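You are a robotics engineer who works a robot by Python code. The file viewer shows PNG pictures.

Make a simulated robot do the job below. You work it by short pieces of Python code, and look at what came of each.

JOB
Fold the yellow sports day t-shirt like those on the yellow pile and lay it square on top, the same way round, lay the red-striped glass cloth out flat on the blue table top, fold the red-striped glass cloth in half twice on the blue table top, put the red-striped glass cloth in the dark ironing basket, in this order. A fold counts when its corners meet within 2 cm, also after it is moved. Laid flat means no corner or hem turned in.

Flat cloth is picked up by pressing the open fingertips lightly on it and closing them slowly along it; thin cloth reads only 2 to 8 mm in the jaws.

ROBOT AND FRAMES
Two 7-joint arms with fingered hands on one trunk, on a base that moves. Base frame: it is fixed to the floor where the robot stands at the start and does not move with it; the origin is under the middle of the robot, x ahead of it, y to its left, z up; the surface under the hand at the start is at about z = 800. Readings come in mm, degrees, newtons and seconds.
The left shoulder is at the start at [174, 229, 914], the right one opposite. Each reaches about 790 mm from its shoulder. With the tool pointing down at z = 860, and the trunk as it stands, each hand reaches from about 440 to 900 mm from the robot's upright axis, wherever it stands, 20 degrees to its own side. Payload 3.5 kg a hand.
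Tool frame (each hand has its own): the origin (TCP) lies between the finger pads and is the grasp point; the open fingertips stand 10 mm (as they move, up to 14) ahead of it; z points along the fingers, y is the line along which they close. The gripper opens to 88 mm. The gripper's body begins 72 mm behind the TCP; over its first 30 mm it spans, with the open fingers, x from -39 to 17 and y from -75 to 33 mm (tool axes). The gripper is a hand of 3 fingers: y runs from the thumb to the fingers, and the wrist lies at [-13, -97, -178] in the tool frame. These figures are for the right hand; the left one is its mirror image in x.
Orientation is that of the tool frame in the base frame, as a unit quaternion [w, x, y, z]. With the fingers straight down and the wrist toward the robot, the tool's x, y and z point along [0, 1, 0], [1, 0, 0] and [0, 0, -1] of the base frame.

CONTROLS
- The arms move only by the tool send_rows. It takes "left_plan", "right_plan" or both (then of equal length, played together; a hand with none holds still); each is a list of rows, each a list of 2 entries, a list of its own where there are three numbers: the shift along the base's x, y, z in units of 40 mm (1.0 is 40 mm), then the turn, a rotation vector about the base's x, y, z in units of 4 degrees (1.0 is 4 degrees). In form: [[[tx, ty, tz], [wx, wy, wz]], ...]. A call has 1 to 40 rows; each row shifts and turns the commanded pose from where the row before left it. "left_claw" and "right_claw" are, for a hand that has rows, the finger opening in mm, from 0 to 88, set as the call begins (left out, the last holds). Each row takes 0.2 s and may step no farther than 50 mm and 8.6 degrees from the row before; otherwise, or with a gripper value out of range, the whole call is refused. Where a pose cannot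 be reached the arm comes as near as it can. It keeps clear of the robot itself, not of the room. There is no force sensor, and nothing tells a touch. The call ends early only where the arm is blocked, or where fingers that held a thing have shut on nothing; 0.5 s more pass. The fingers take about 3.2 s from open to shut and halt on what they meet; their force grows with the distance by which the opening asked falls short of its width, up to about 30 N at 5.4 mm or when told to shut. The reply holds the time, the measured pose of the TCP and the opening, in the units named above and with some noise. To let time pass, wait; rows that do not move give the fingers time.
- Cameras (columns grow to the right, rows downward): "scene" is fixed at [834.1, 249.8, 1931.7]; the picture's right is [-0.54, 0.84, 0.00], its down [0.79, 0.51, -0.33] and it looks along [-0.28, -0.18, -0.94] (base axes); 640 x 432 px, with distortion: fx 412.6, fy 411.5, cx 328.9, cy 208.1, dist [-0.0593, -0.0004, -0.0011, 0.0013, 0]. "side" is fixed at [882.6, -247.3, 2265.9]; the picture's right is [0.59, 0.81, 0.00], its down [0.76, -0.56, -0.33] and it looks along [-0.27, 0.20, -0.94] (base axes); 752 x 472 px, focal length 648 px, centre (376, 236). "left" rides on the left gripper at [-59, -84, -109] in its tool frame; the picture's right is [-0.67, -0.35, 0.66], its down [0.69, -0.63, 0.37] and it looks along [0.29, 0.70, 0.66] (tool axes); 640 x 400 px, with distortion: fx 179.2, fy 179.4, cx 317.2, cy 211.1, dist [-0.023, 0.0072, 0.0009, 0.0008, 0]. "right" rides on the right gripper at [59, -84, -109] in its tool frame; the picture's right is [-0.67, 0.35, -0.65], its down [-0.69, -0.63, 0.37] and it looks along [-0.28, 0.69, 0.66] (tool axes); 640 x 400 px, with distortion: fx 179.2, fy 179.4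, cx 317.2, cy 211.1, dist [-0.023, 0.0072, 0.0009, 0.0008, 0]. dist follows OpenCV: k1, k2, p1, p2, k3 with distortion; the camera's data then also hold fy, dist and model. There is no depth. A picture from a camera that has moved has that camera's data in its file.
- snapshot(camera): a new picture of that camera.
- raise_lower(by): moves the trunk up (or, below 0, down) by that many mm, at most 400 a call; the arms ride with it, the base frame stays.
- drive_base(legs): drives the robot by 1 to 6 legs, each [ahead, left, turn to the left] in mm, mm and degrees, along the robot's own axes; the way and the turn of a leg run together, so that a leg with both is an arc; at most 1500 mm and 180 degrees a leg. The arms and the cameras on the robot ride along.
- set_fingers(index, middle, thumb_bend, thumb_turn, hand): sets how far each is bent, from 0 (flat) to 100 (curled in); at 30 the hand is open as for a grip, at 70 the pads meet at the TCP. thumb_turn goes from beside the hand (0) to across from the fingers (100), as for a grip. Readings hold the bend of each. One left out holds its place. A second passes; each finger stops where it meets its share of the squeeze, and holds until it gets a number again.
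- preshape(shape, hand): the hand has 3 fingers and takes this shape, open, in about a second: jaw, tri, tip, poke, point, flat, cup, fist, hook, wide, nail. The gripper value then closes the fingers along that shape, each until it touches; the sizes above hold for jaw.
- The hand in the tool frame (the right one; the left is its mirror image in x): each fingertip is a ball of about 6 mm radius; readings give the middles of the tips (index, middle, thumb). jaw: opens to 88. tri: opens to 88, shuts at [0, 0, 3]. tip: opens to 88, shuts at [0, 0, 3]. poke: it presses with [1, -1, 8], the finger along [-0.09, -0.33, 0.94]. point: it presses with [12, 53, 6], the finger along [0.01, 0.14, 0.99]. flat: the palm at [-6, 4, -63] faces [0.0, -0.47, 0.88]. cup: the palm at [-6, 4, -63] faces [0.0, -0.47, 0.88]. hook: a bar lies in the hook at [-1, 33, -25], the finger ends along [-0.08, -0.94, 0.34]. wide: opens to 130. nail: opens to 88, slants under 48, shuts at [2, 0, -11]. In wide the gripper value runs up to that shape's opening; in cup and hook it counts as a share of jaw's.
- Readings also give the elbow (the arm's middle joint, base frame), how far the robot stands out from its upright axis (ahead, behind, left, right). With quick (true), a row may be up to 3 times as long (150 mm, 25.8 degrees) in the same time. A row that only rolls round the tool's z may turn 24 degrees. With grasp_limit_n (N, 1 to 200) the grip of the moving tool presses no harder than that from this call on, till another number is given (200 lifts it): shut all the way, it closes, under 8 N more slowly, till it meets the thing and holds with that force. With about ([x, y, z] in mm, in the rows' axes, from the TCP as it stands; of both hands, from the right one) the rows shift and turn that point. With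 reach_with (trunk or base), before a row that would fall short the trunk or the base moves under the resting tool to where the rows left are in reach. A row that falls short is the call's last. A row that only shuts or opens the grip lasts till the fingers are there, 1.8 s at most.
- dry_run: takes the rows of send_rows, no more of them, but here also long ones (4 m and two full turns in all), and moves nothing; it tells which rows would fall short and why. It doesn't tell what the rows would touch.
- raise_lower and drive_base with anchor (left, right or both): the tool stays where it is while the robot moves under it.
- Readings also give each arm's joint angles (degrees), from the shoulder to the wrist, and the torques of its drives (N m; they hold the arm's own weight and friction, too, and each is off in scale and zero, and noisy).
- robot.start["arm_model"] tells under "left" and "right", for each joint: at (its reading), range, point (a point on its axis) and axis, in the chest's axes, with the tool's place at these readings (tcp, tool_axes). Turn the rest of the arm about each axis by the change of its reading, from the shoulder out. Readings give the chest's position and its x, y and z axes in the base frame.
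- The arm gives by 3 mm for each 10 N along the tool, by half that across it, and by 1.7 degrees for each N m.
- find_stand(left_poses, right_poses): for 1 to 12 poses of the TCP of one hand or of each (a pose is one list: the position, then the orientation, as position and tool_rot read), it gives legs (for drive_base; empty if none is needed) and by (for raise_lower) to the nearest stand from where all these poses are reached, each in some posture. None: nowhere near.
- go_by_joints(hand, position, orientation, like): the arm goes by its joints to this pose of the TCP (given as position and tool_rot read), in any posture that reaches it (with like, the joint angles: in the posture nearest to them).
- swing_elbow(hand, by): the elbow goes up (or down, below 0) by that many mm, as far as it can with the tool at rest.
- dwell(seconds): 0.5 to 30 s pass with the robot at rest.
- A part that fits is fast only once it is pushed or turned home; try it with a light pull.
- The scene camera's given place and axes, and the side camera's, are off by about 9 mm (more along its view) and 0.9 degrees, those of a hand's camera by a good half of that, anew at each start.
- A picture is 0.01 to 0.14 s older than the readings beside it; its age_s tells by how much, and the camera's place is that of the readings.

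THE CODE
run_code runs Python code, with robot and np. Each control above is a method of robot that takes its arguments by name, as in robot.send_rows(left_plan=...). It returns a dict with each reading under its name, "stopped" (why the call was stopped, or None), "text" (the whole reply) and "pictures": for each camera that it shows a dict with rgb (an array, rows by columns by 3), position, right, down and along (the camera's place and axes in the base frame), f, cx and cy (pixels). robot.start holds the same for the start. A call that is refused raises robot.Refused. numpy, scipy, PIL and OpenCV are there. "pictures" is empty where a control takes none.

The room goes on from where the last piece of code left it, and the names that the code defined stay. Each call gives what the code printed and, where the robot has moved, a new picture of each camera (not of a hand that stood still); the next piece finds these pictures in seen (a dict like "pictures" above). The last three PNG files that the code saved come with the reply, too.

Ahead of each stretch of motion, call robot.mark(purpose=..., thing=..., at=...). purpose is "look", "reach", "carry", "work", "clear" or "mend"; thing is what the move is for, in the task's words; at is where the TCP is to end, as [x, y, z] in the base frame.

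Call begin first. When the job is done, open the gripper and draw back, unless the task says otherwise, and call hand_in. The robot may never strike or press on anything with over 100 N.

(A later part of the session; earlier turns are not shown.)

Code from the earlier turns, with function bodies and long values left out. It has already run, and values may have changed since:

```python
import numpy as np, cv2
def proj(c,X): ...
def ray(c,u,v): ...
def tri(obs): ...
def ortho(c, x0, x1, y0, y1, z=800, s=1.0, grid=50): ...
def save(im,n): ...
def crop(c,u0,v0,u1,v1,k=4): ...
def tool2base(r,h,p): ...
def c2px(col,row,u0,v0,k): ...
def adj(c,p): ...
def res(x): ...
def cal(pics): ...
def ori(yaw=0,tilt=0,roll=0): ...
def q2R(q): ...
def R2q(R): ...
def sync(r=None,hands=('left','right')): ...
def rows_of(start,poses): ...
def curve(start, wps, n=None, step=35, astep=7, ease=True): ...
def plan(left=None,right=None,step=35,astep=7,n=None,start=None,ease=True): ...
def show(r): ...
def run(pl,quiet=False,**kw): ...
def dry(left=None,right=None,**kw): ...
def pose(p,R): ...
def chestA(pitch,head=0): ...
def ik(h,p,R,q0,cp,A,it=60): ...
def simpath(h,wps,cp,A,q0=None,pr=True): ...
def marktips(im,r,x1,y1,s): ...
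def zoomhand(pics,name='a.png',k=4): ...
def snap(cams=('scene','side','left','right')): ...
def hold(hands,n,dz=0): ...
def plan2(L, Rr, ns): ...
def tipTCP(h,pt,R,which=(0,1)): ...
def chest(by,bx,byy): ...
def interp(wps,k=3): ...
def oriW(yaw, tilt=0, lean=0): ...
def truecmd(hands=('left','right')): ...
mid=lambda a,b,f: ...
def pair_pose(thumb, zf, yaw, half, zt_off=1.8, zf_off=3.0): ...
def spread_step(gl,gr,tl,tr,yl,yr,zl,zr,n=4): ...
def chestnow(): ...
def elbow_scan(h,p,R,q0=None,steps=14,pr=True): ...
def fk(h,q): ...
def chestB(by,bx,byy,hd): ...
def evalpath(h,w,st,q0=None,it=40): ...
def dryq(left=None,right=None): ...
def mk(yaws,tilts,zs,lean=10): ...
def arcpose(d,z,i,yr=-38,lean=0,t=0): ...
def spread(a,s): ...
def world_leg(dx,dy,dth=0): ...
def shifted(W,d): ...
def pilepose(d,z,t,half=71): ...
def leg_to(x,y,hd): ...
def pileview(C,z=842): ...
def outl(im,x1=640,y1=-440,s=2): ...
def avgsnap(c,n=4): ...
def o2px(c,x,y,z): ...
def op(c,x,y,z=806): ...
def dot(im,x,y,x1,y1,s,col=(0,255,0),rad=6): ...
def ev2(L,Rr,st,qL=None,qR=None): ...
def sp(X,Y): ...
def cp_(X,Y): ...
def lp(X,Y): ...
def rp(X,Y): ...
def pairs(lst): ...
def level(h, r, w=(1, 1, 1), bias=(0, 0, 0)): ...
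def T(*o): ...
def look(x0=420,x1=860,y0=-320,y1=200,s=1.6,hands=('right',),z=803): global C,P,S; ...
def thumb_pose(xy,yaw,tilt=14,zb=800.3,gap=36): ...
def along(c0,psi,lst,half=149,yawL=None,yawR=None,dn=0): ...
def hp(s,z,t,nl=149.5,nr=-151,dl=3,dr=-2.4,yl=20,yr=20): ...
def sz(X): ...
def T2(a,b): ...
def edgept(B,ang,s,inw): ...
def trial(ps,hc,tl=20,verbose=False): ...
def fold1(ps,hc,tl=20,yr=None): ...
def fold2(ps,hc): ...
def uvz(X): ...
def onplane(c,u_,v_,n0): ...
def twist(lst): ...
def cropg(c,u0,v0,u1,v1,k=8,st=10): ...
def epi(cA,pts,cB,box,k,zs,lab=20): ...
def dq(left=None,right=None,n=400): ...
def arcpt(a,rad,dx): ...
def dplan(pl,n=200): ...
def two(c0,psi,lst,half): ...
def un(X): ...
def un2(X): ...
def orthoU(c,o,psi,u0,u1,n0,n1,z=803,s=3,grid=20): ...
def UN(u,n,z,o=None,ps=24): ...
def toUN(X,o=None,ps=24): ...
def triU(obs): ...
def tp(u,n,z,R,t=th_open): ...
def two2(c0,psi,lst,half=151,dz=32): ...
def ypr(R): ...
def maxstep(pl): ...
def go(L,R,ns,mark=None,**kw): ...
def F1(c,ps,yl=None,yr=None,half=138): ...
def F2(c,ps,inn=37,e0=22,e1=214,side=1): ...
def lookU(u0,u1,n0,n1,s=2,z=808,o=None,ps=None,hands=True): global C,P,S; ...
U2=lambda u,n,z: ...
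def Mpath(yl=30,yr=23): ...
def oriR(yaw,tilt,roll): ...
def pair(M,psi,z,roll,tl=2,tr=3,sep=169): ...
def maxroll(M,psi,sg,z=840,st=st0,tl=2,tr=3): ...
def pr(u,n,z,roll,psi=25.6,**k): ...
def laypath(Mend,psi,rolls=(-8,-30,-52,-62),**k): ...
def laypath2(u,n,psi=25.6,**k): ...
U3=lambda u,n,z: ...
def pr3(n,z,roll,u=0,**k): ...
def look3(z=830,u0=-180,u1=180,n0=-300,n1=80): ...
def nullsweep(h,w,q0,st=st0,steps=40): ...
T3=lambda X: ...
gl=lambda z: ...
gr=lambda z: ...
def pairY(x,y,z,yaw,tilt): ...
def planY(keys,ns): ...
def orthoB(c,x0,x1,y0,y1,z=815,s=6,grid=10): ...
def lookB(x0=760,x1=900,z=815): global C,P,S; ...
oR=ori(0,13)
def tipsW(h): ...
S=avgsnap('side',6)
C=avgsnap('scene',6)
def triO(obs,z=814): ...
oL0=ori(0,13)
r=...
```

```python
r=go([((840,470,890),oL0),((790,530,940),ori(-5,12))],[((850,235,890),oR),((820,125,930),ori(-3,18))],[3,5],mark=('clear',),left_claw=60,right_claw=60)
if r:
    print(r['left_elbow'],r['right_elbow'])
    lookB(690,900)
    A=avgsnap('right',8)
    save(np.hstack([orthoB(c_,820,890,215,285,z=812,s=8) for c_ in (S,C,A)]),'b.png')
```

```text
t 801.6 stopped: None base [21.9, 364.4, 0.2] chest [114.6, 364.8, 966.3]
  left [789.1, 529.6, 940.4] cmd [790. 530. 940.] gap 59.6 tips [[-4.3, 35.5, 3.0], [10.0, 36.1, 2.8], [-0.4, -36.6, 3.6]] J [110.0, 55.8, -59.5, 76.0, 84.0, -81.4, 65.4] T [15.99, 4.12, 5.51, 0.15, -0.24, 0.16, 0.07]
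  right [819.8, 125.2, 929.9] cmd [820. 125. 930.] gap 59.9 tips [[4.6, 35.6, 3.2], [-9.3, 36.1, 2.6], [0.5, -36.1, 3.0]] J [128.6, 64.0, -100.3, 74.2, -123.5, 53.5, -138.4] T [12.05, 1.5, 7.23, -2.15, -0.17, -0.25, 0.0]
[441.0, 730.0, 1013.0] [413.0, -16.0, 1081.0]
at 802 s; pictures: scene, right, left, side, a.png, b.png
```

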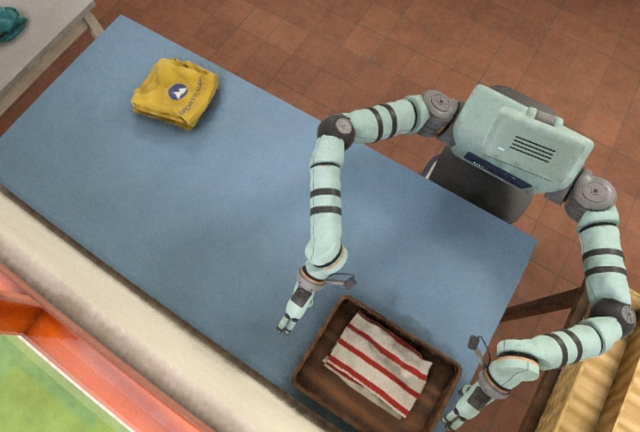

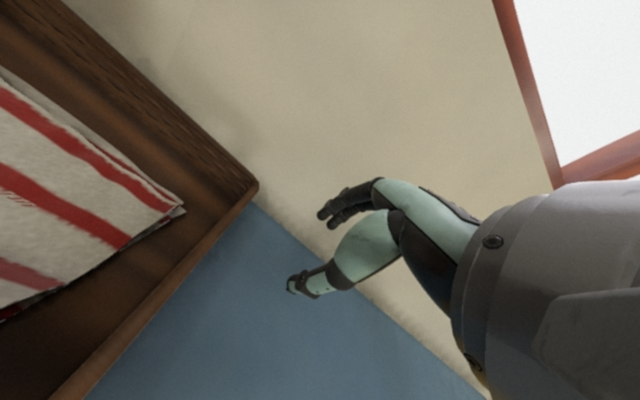

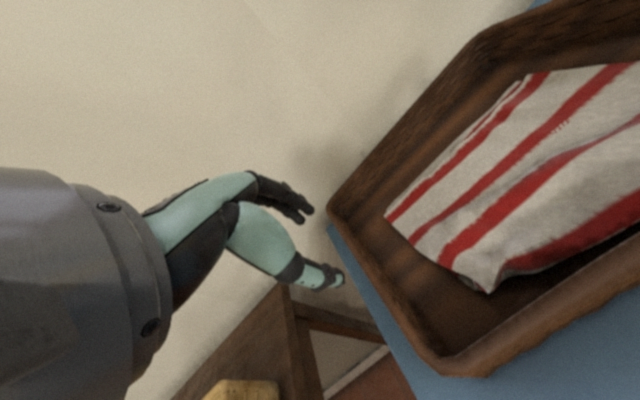

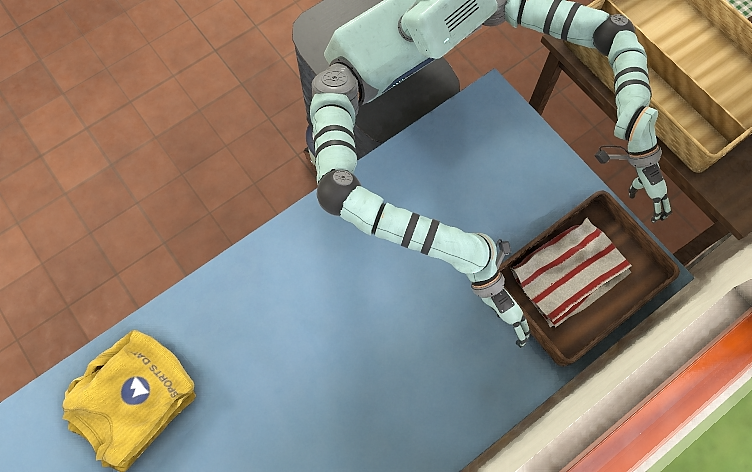

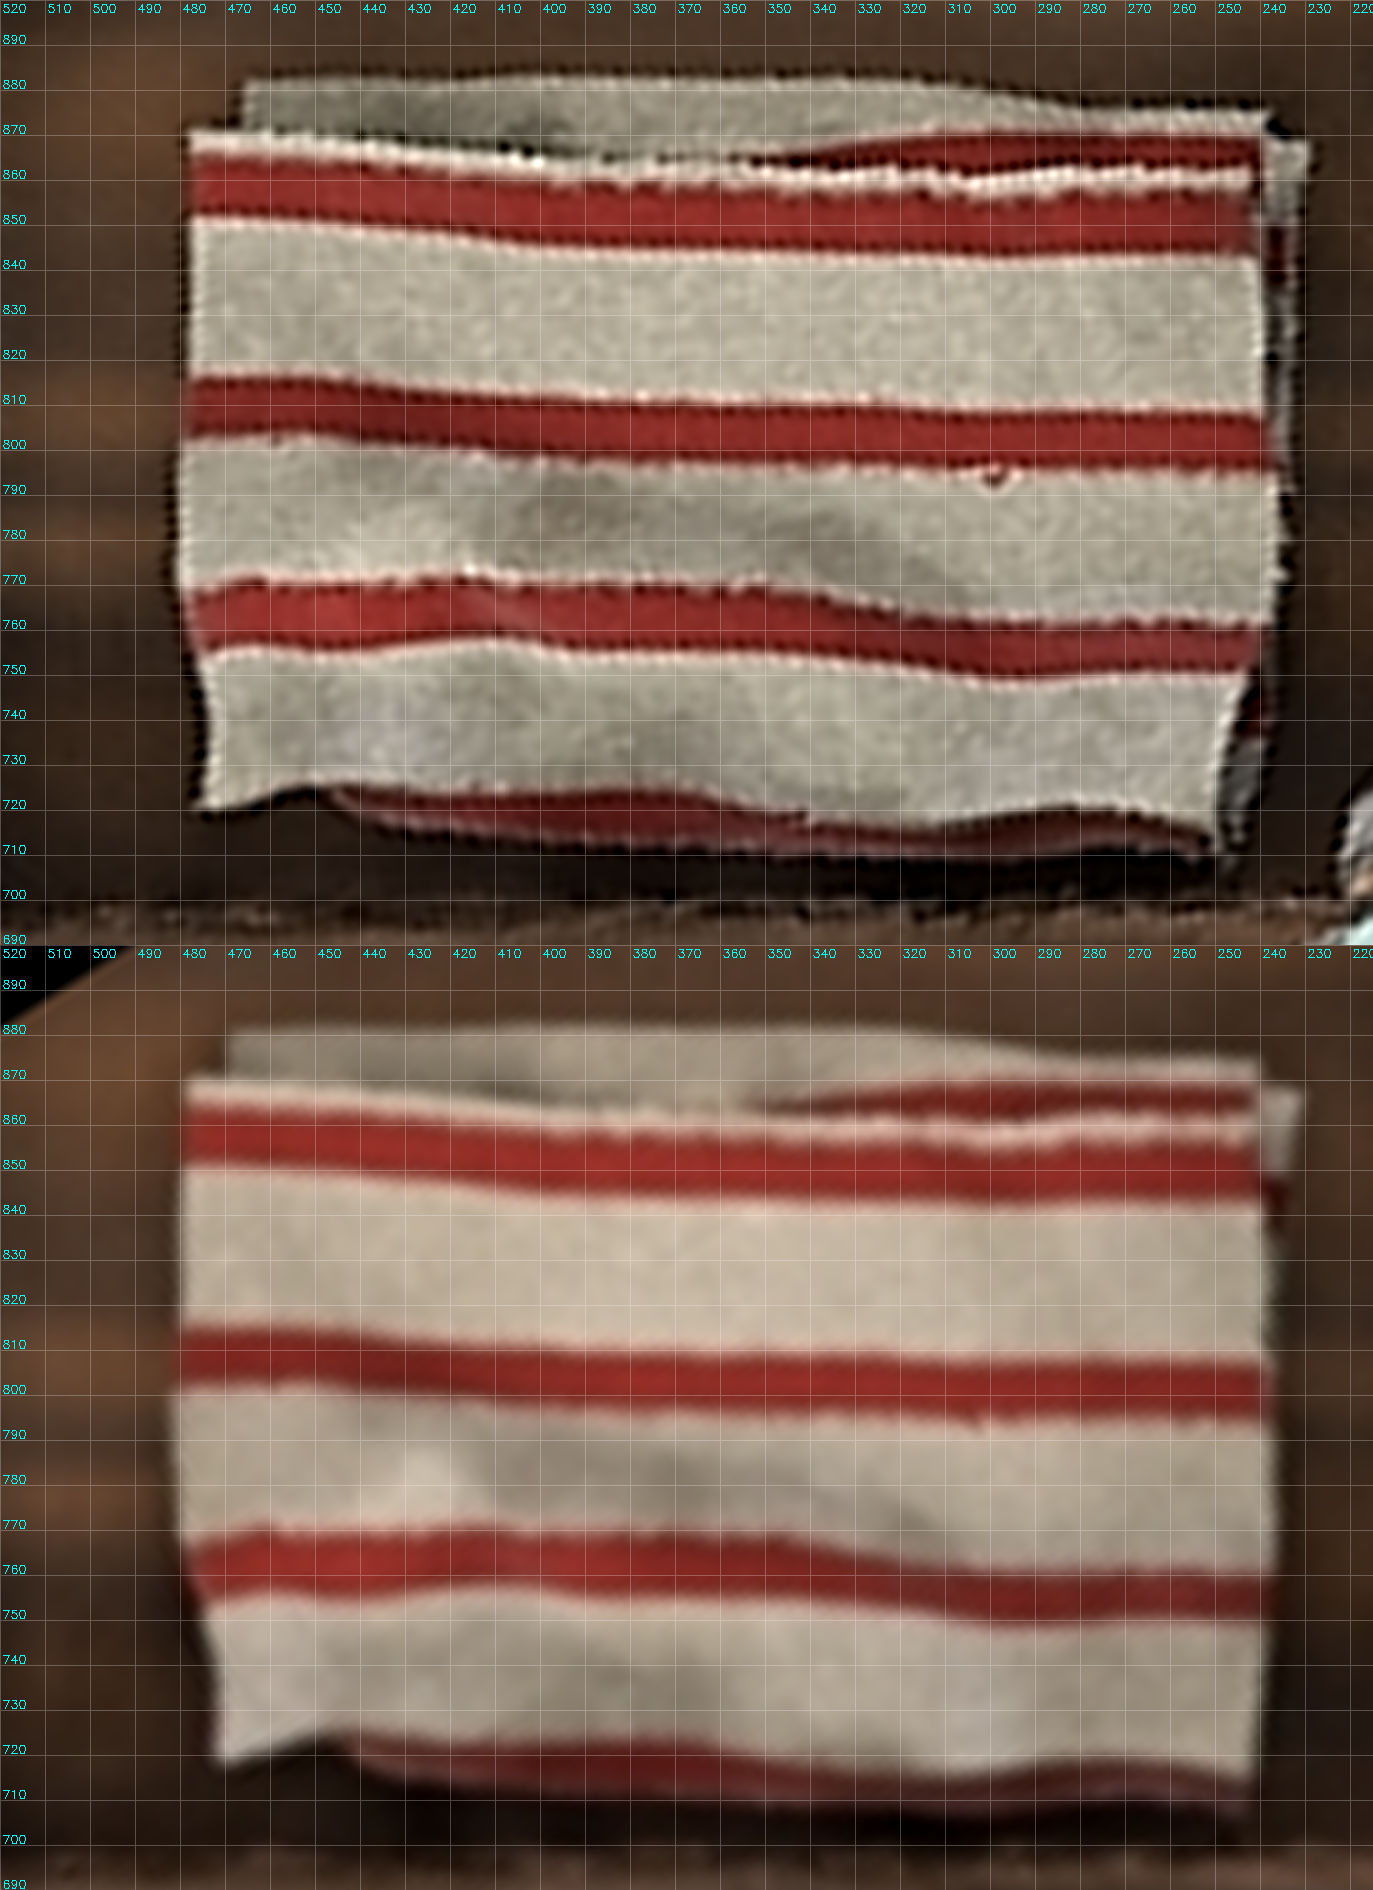

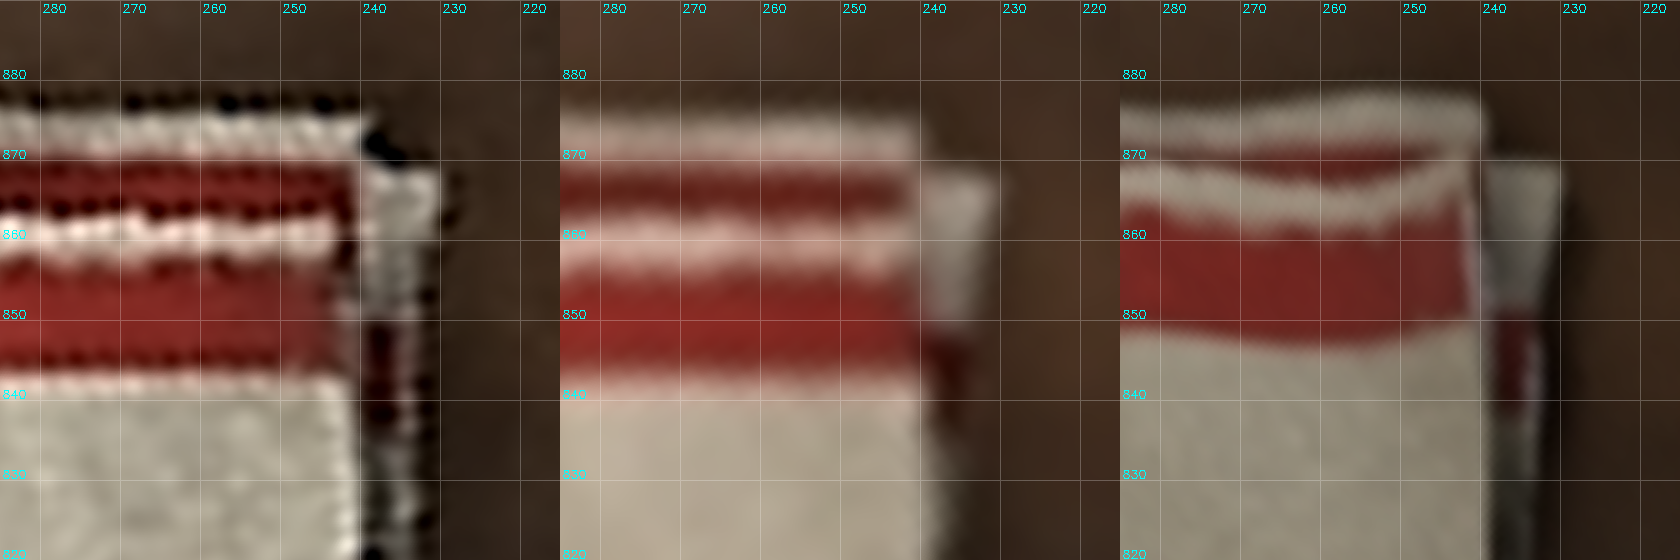

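```python
A=avgsnap('right',16)
im=crop(A,0,170,210,345,6).astype(float); im=(255*(im/255)**0.55).clip(0,255).astype(np.uint8); save(im,'c.png')
im=crop(A,115,180,200,260,14).astype(float); im=(255*(im/255)**0.5).clip(0,255).astype(np.uint8); save(im,'b.png')
S=avgsnap('side',16)
im=orthoB(S,700,890,215,275,z=810,s=6).astype(float); im=(255*(im/255)**0.55).clip(0,255).astype(np.uint8); save(np.ascontiguousarray(np.rot90(im)),'a.png')
print(A['position'])
```

```text
[ 706.00518904  192.24216874 1011.45508835]
at 802 s; pictures: c.png, b.png, a.png
```

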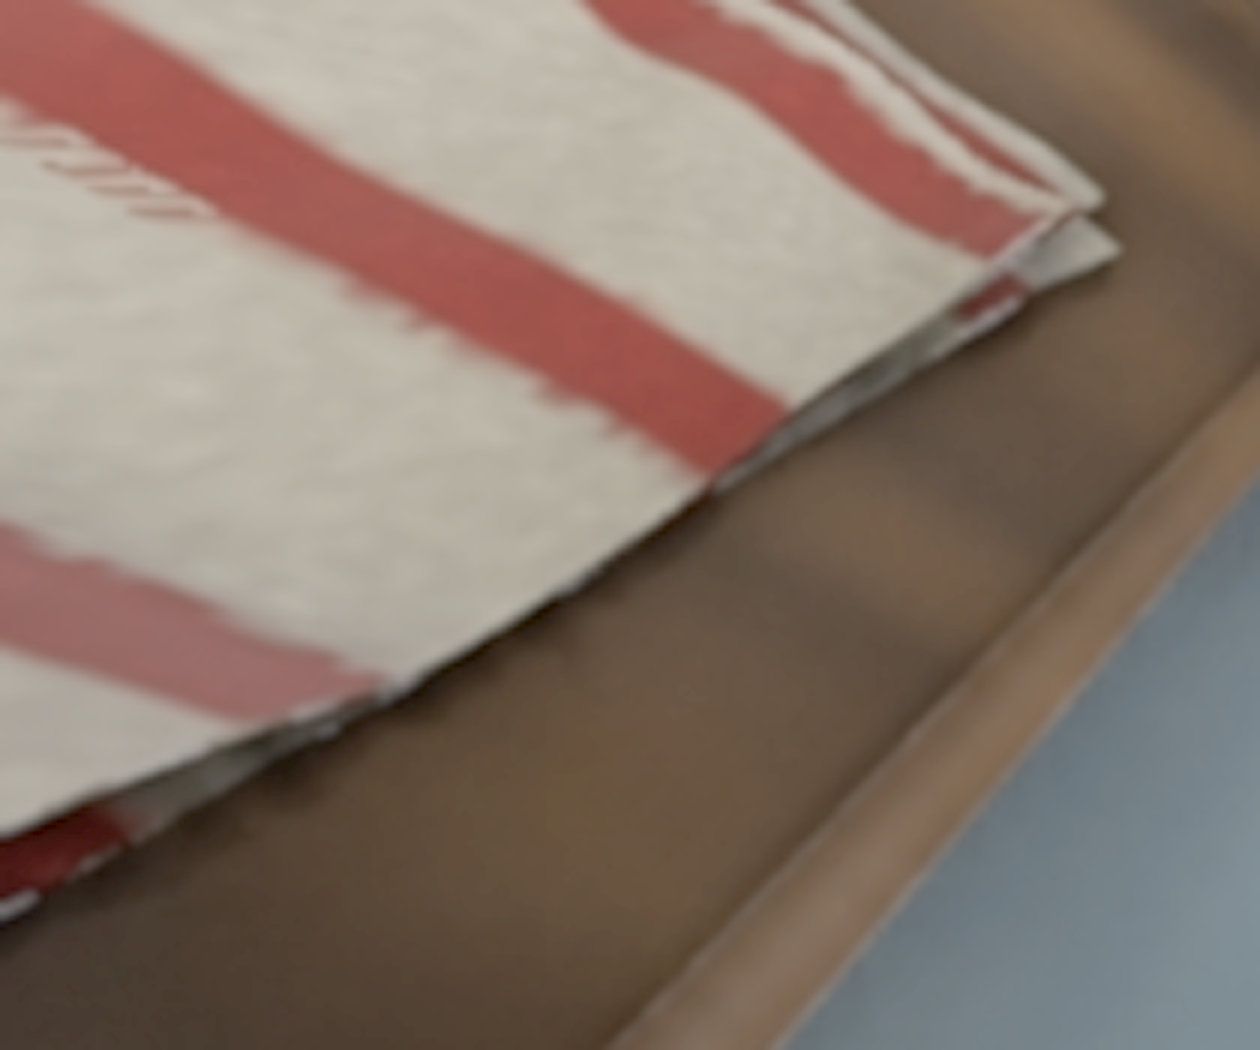

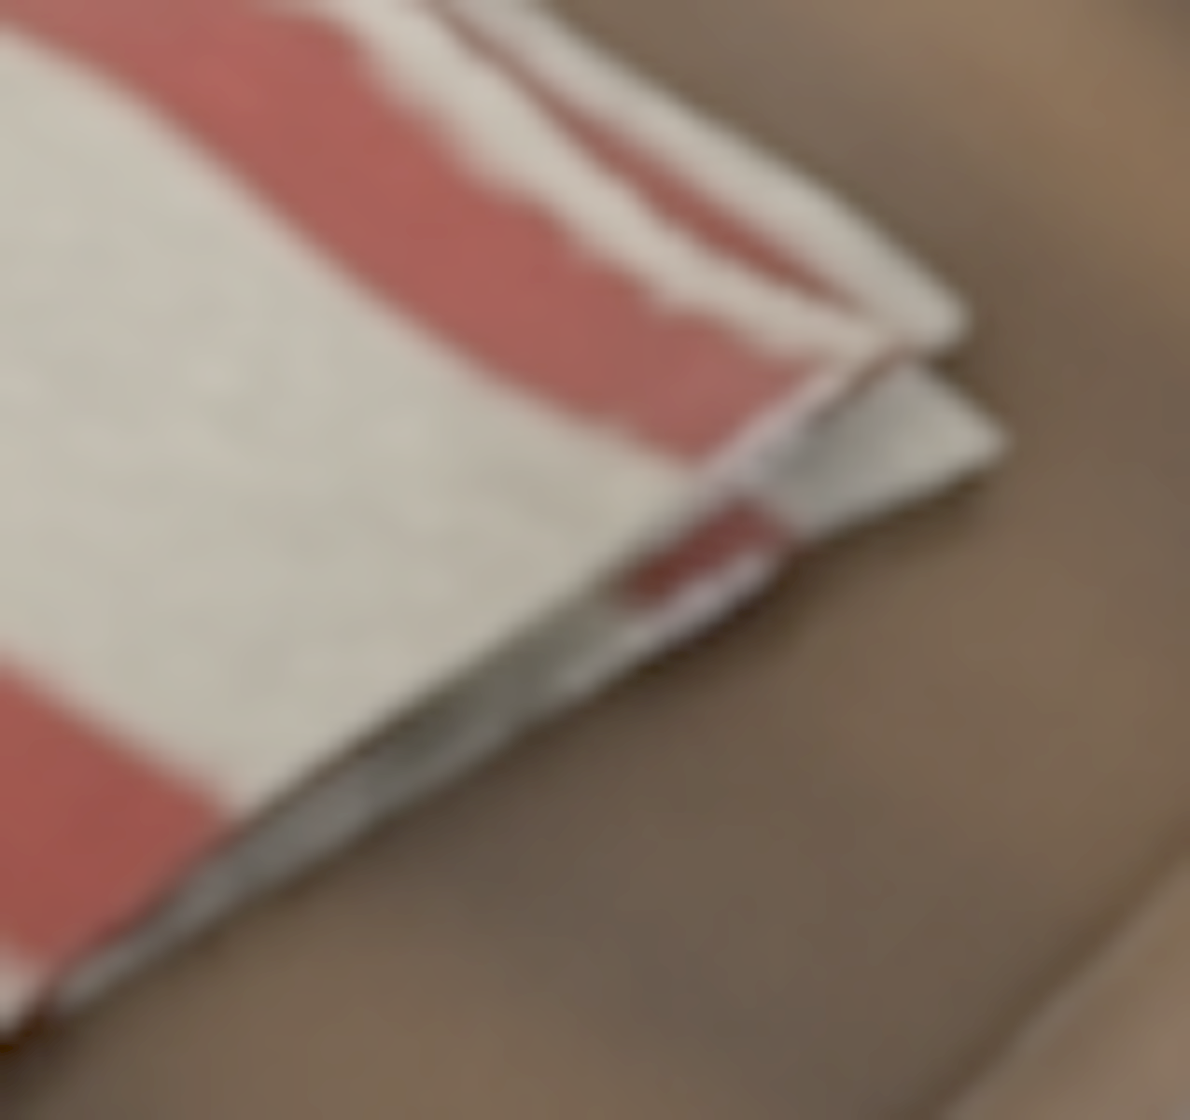

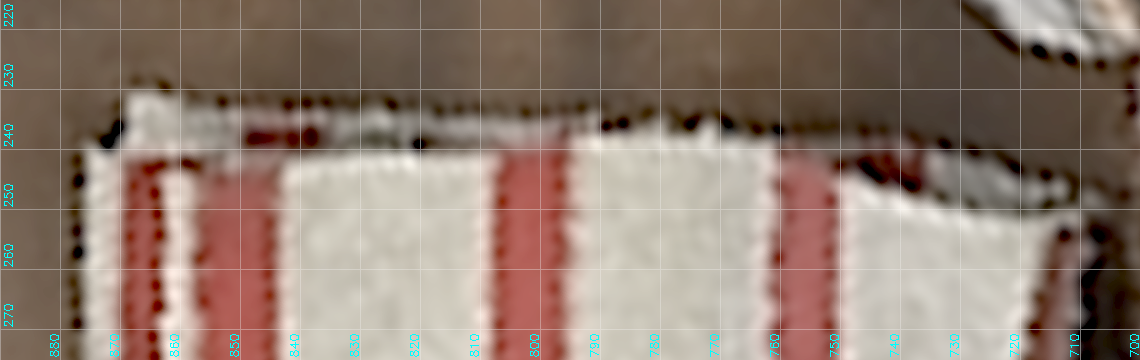

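```python
A=avgsnap('right',30)
def enh(c_,x0=720,x1=885,y0=222,y1=255,z=809,s=9):
    uu=np.arange(x1,x0,-1/s); nn=np.arange(y0,y1,1/s); U_,N_=np.meshgrid(uu,nn)
    uv=proj(c_,np.stack([U_,N_,np.full_like(U_,z)],-1)).astype(np.float32)
    im=cv2.remap(np.ascontiguousarray(c_['rgb']).astype(np.float32),uv[...,0],uv[...,1],cv2.INTER_CUBIC).clip(1,255)
    g=(255*(im/255)**0.5).clip(0,255).astype(np.uint8)
    red=((im[...,0]-im[...,1])/(im[...,0]+im[...,1])*500).clip(0,255).astype(np.uint8)
    out=np.vstack([g,np.dstack([red]*3)]).copy()
    for x in range(int(np.ceil(x0/10))*10,x1,10): cv2.putText(out,str(x),(int((x1-x)*s)-12,12),0,0.4,(0,255,255),1); cv2.line(out,(int((x1-x)*s),14),(int((x1-x)*s),24),(0,255,255),1)
    return out
save(np.vstack([enh(A),enh(S)]),'a.png')
```

```text
at 802 s; pictures: a.png
```

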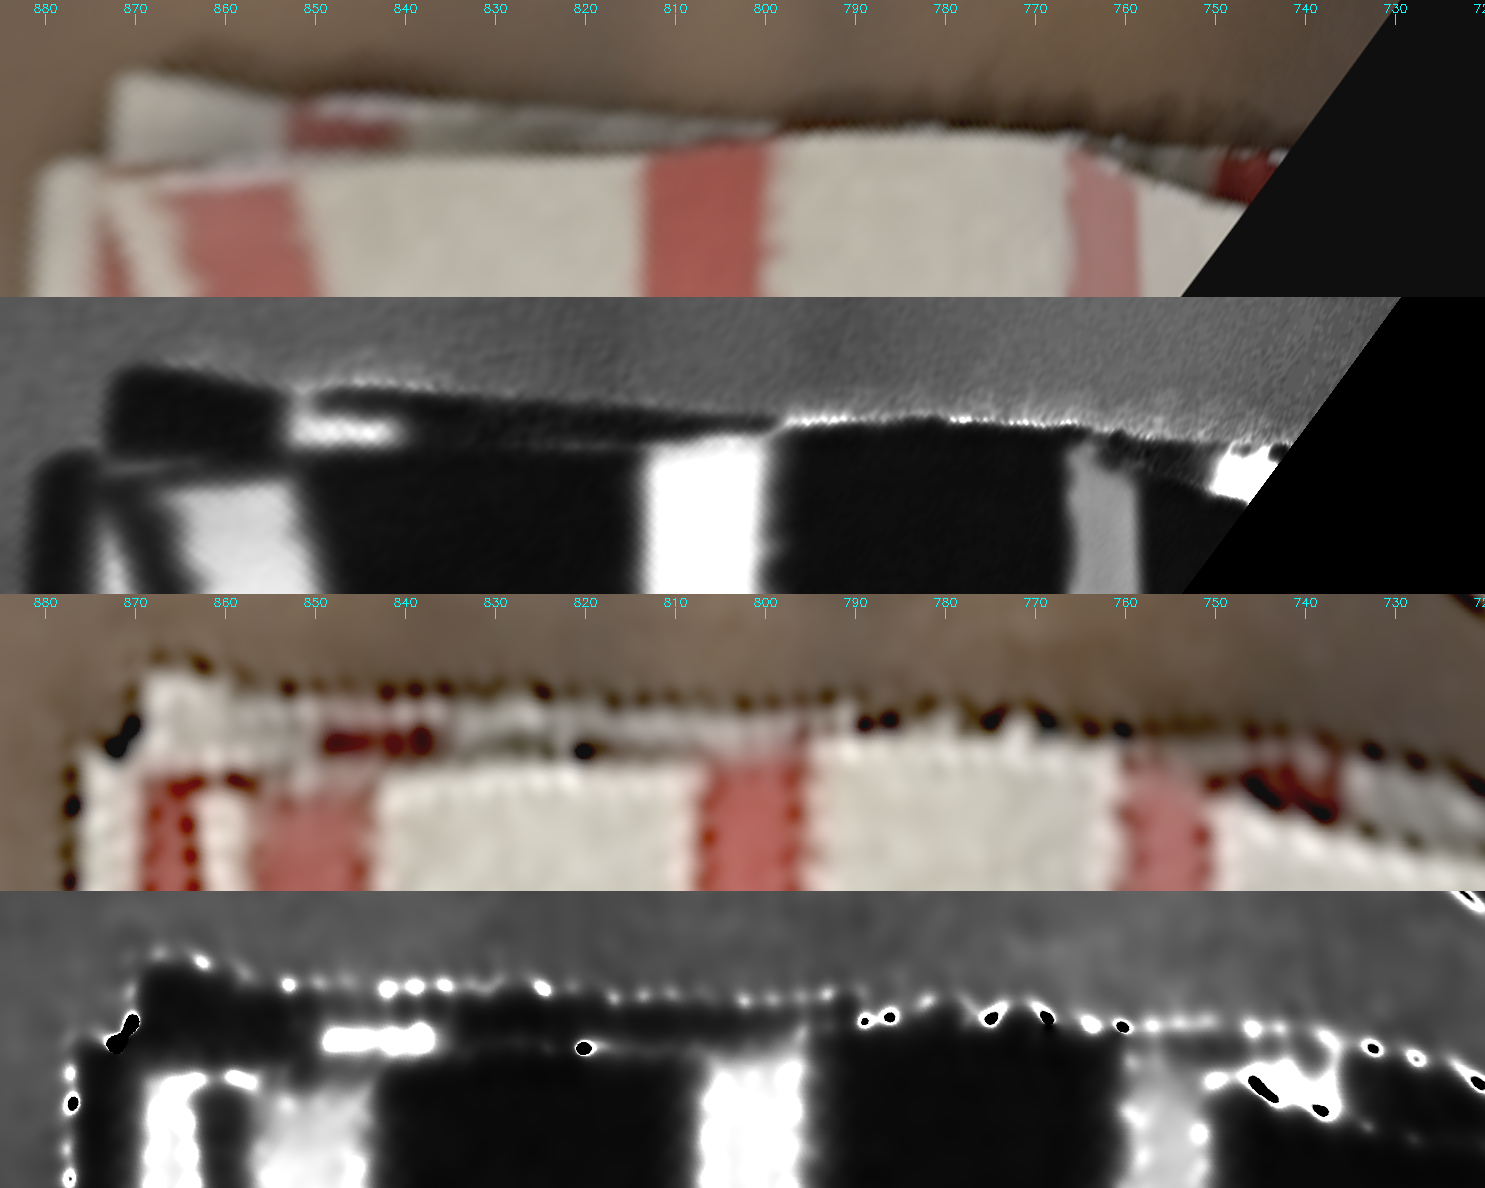

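```python
S=avgsnap('side',6); C=avgsnap('scene',6)
S0=dict(S); S0['rgb']=robot.start['pictures']['side']['rgb']
save(np.hstack([ortho(c_,280,620,-800,-430,z=835,s=2) for c_ in (S0,S)]),'a.png')
save(np.hstack([ortho(c_,660,990,160,580,z=848,s=1.6) for c_ in (S0,S)]),'b.png')
save(np.vstack([np.hstack([robot.start['pictures']['side']['rgb'],S['rgb'].astype(np.uint8)])]),'c.png')
Ro,e1=tri([(S,*proj(S,np.array([863,243,812.]))),(A,*proj(A,np.array([871,242,812.])))]); print(Ro.round(1),e1)
```

```text
[863.1 239.7 821.6] [0.06692905556854312, 0.06692905556865372]
at 802 s; pictures: a.png, b.png, c.png
```

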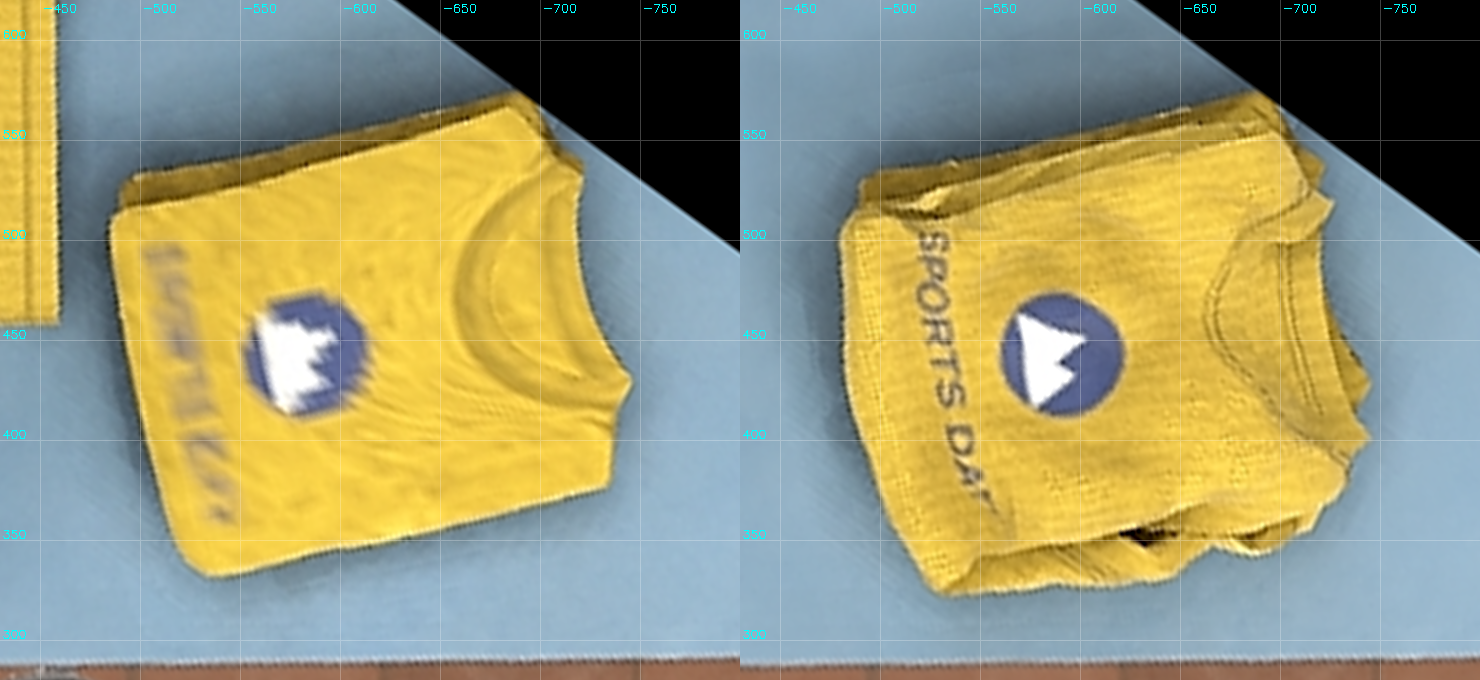

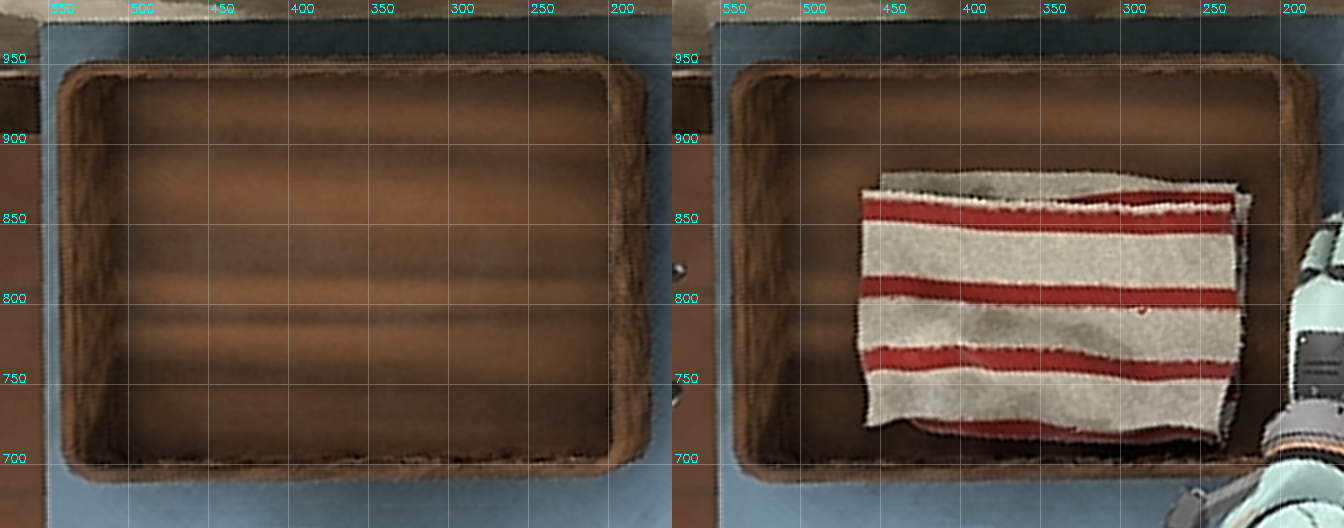

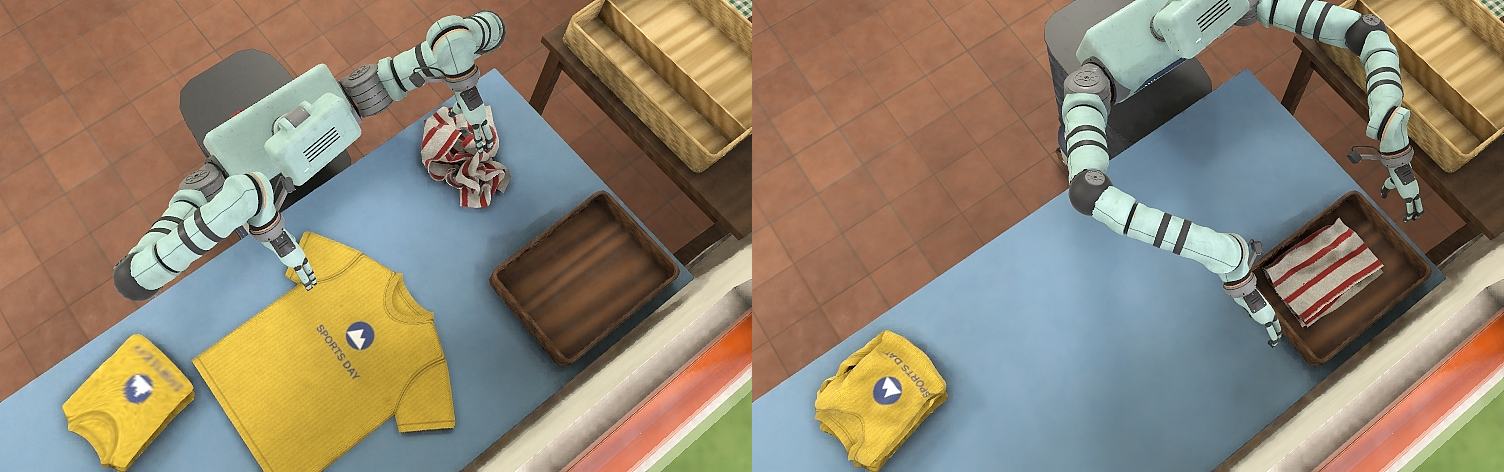

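Request:
hand_in()

```text
Handed in.
```

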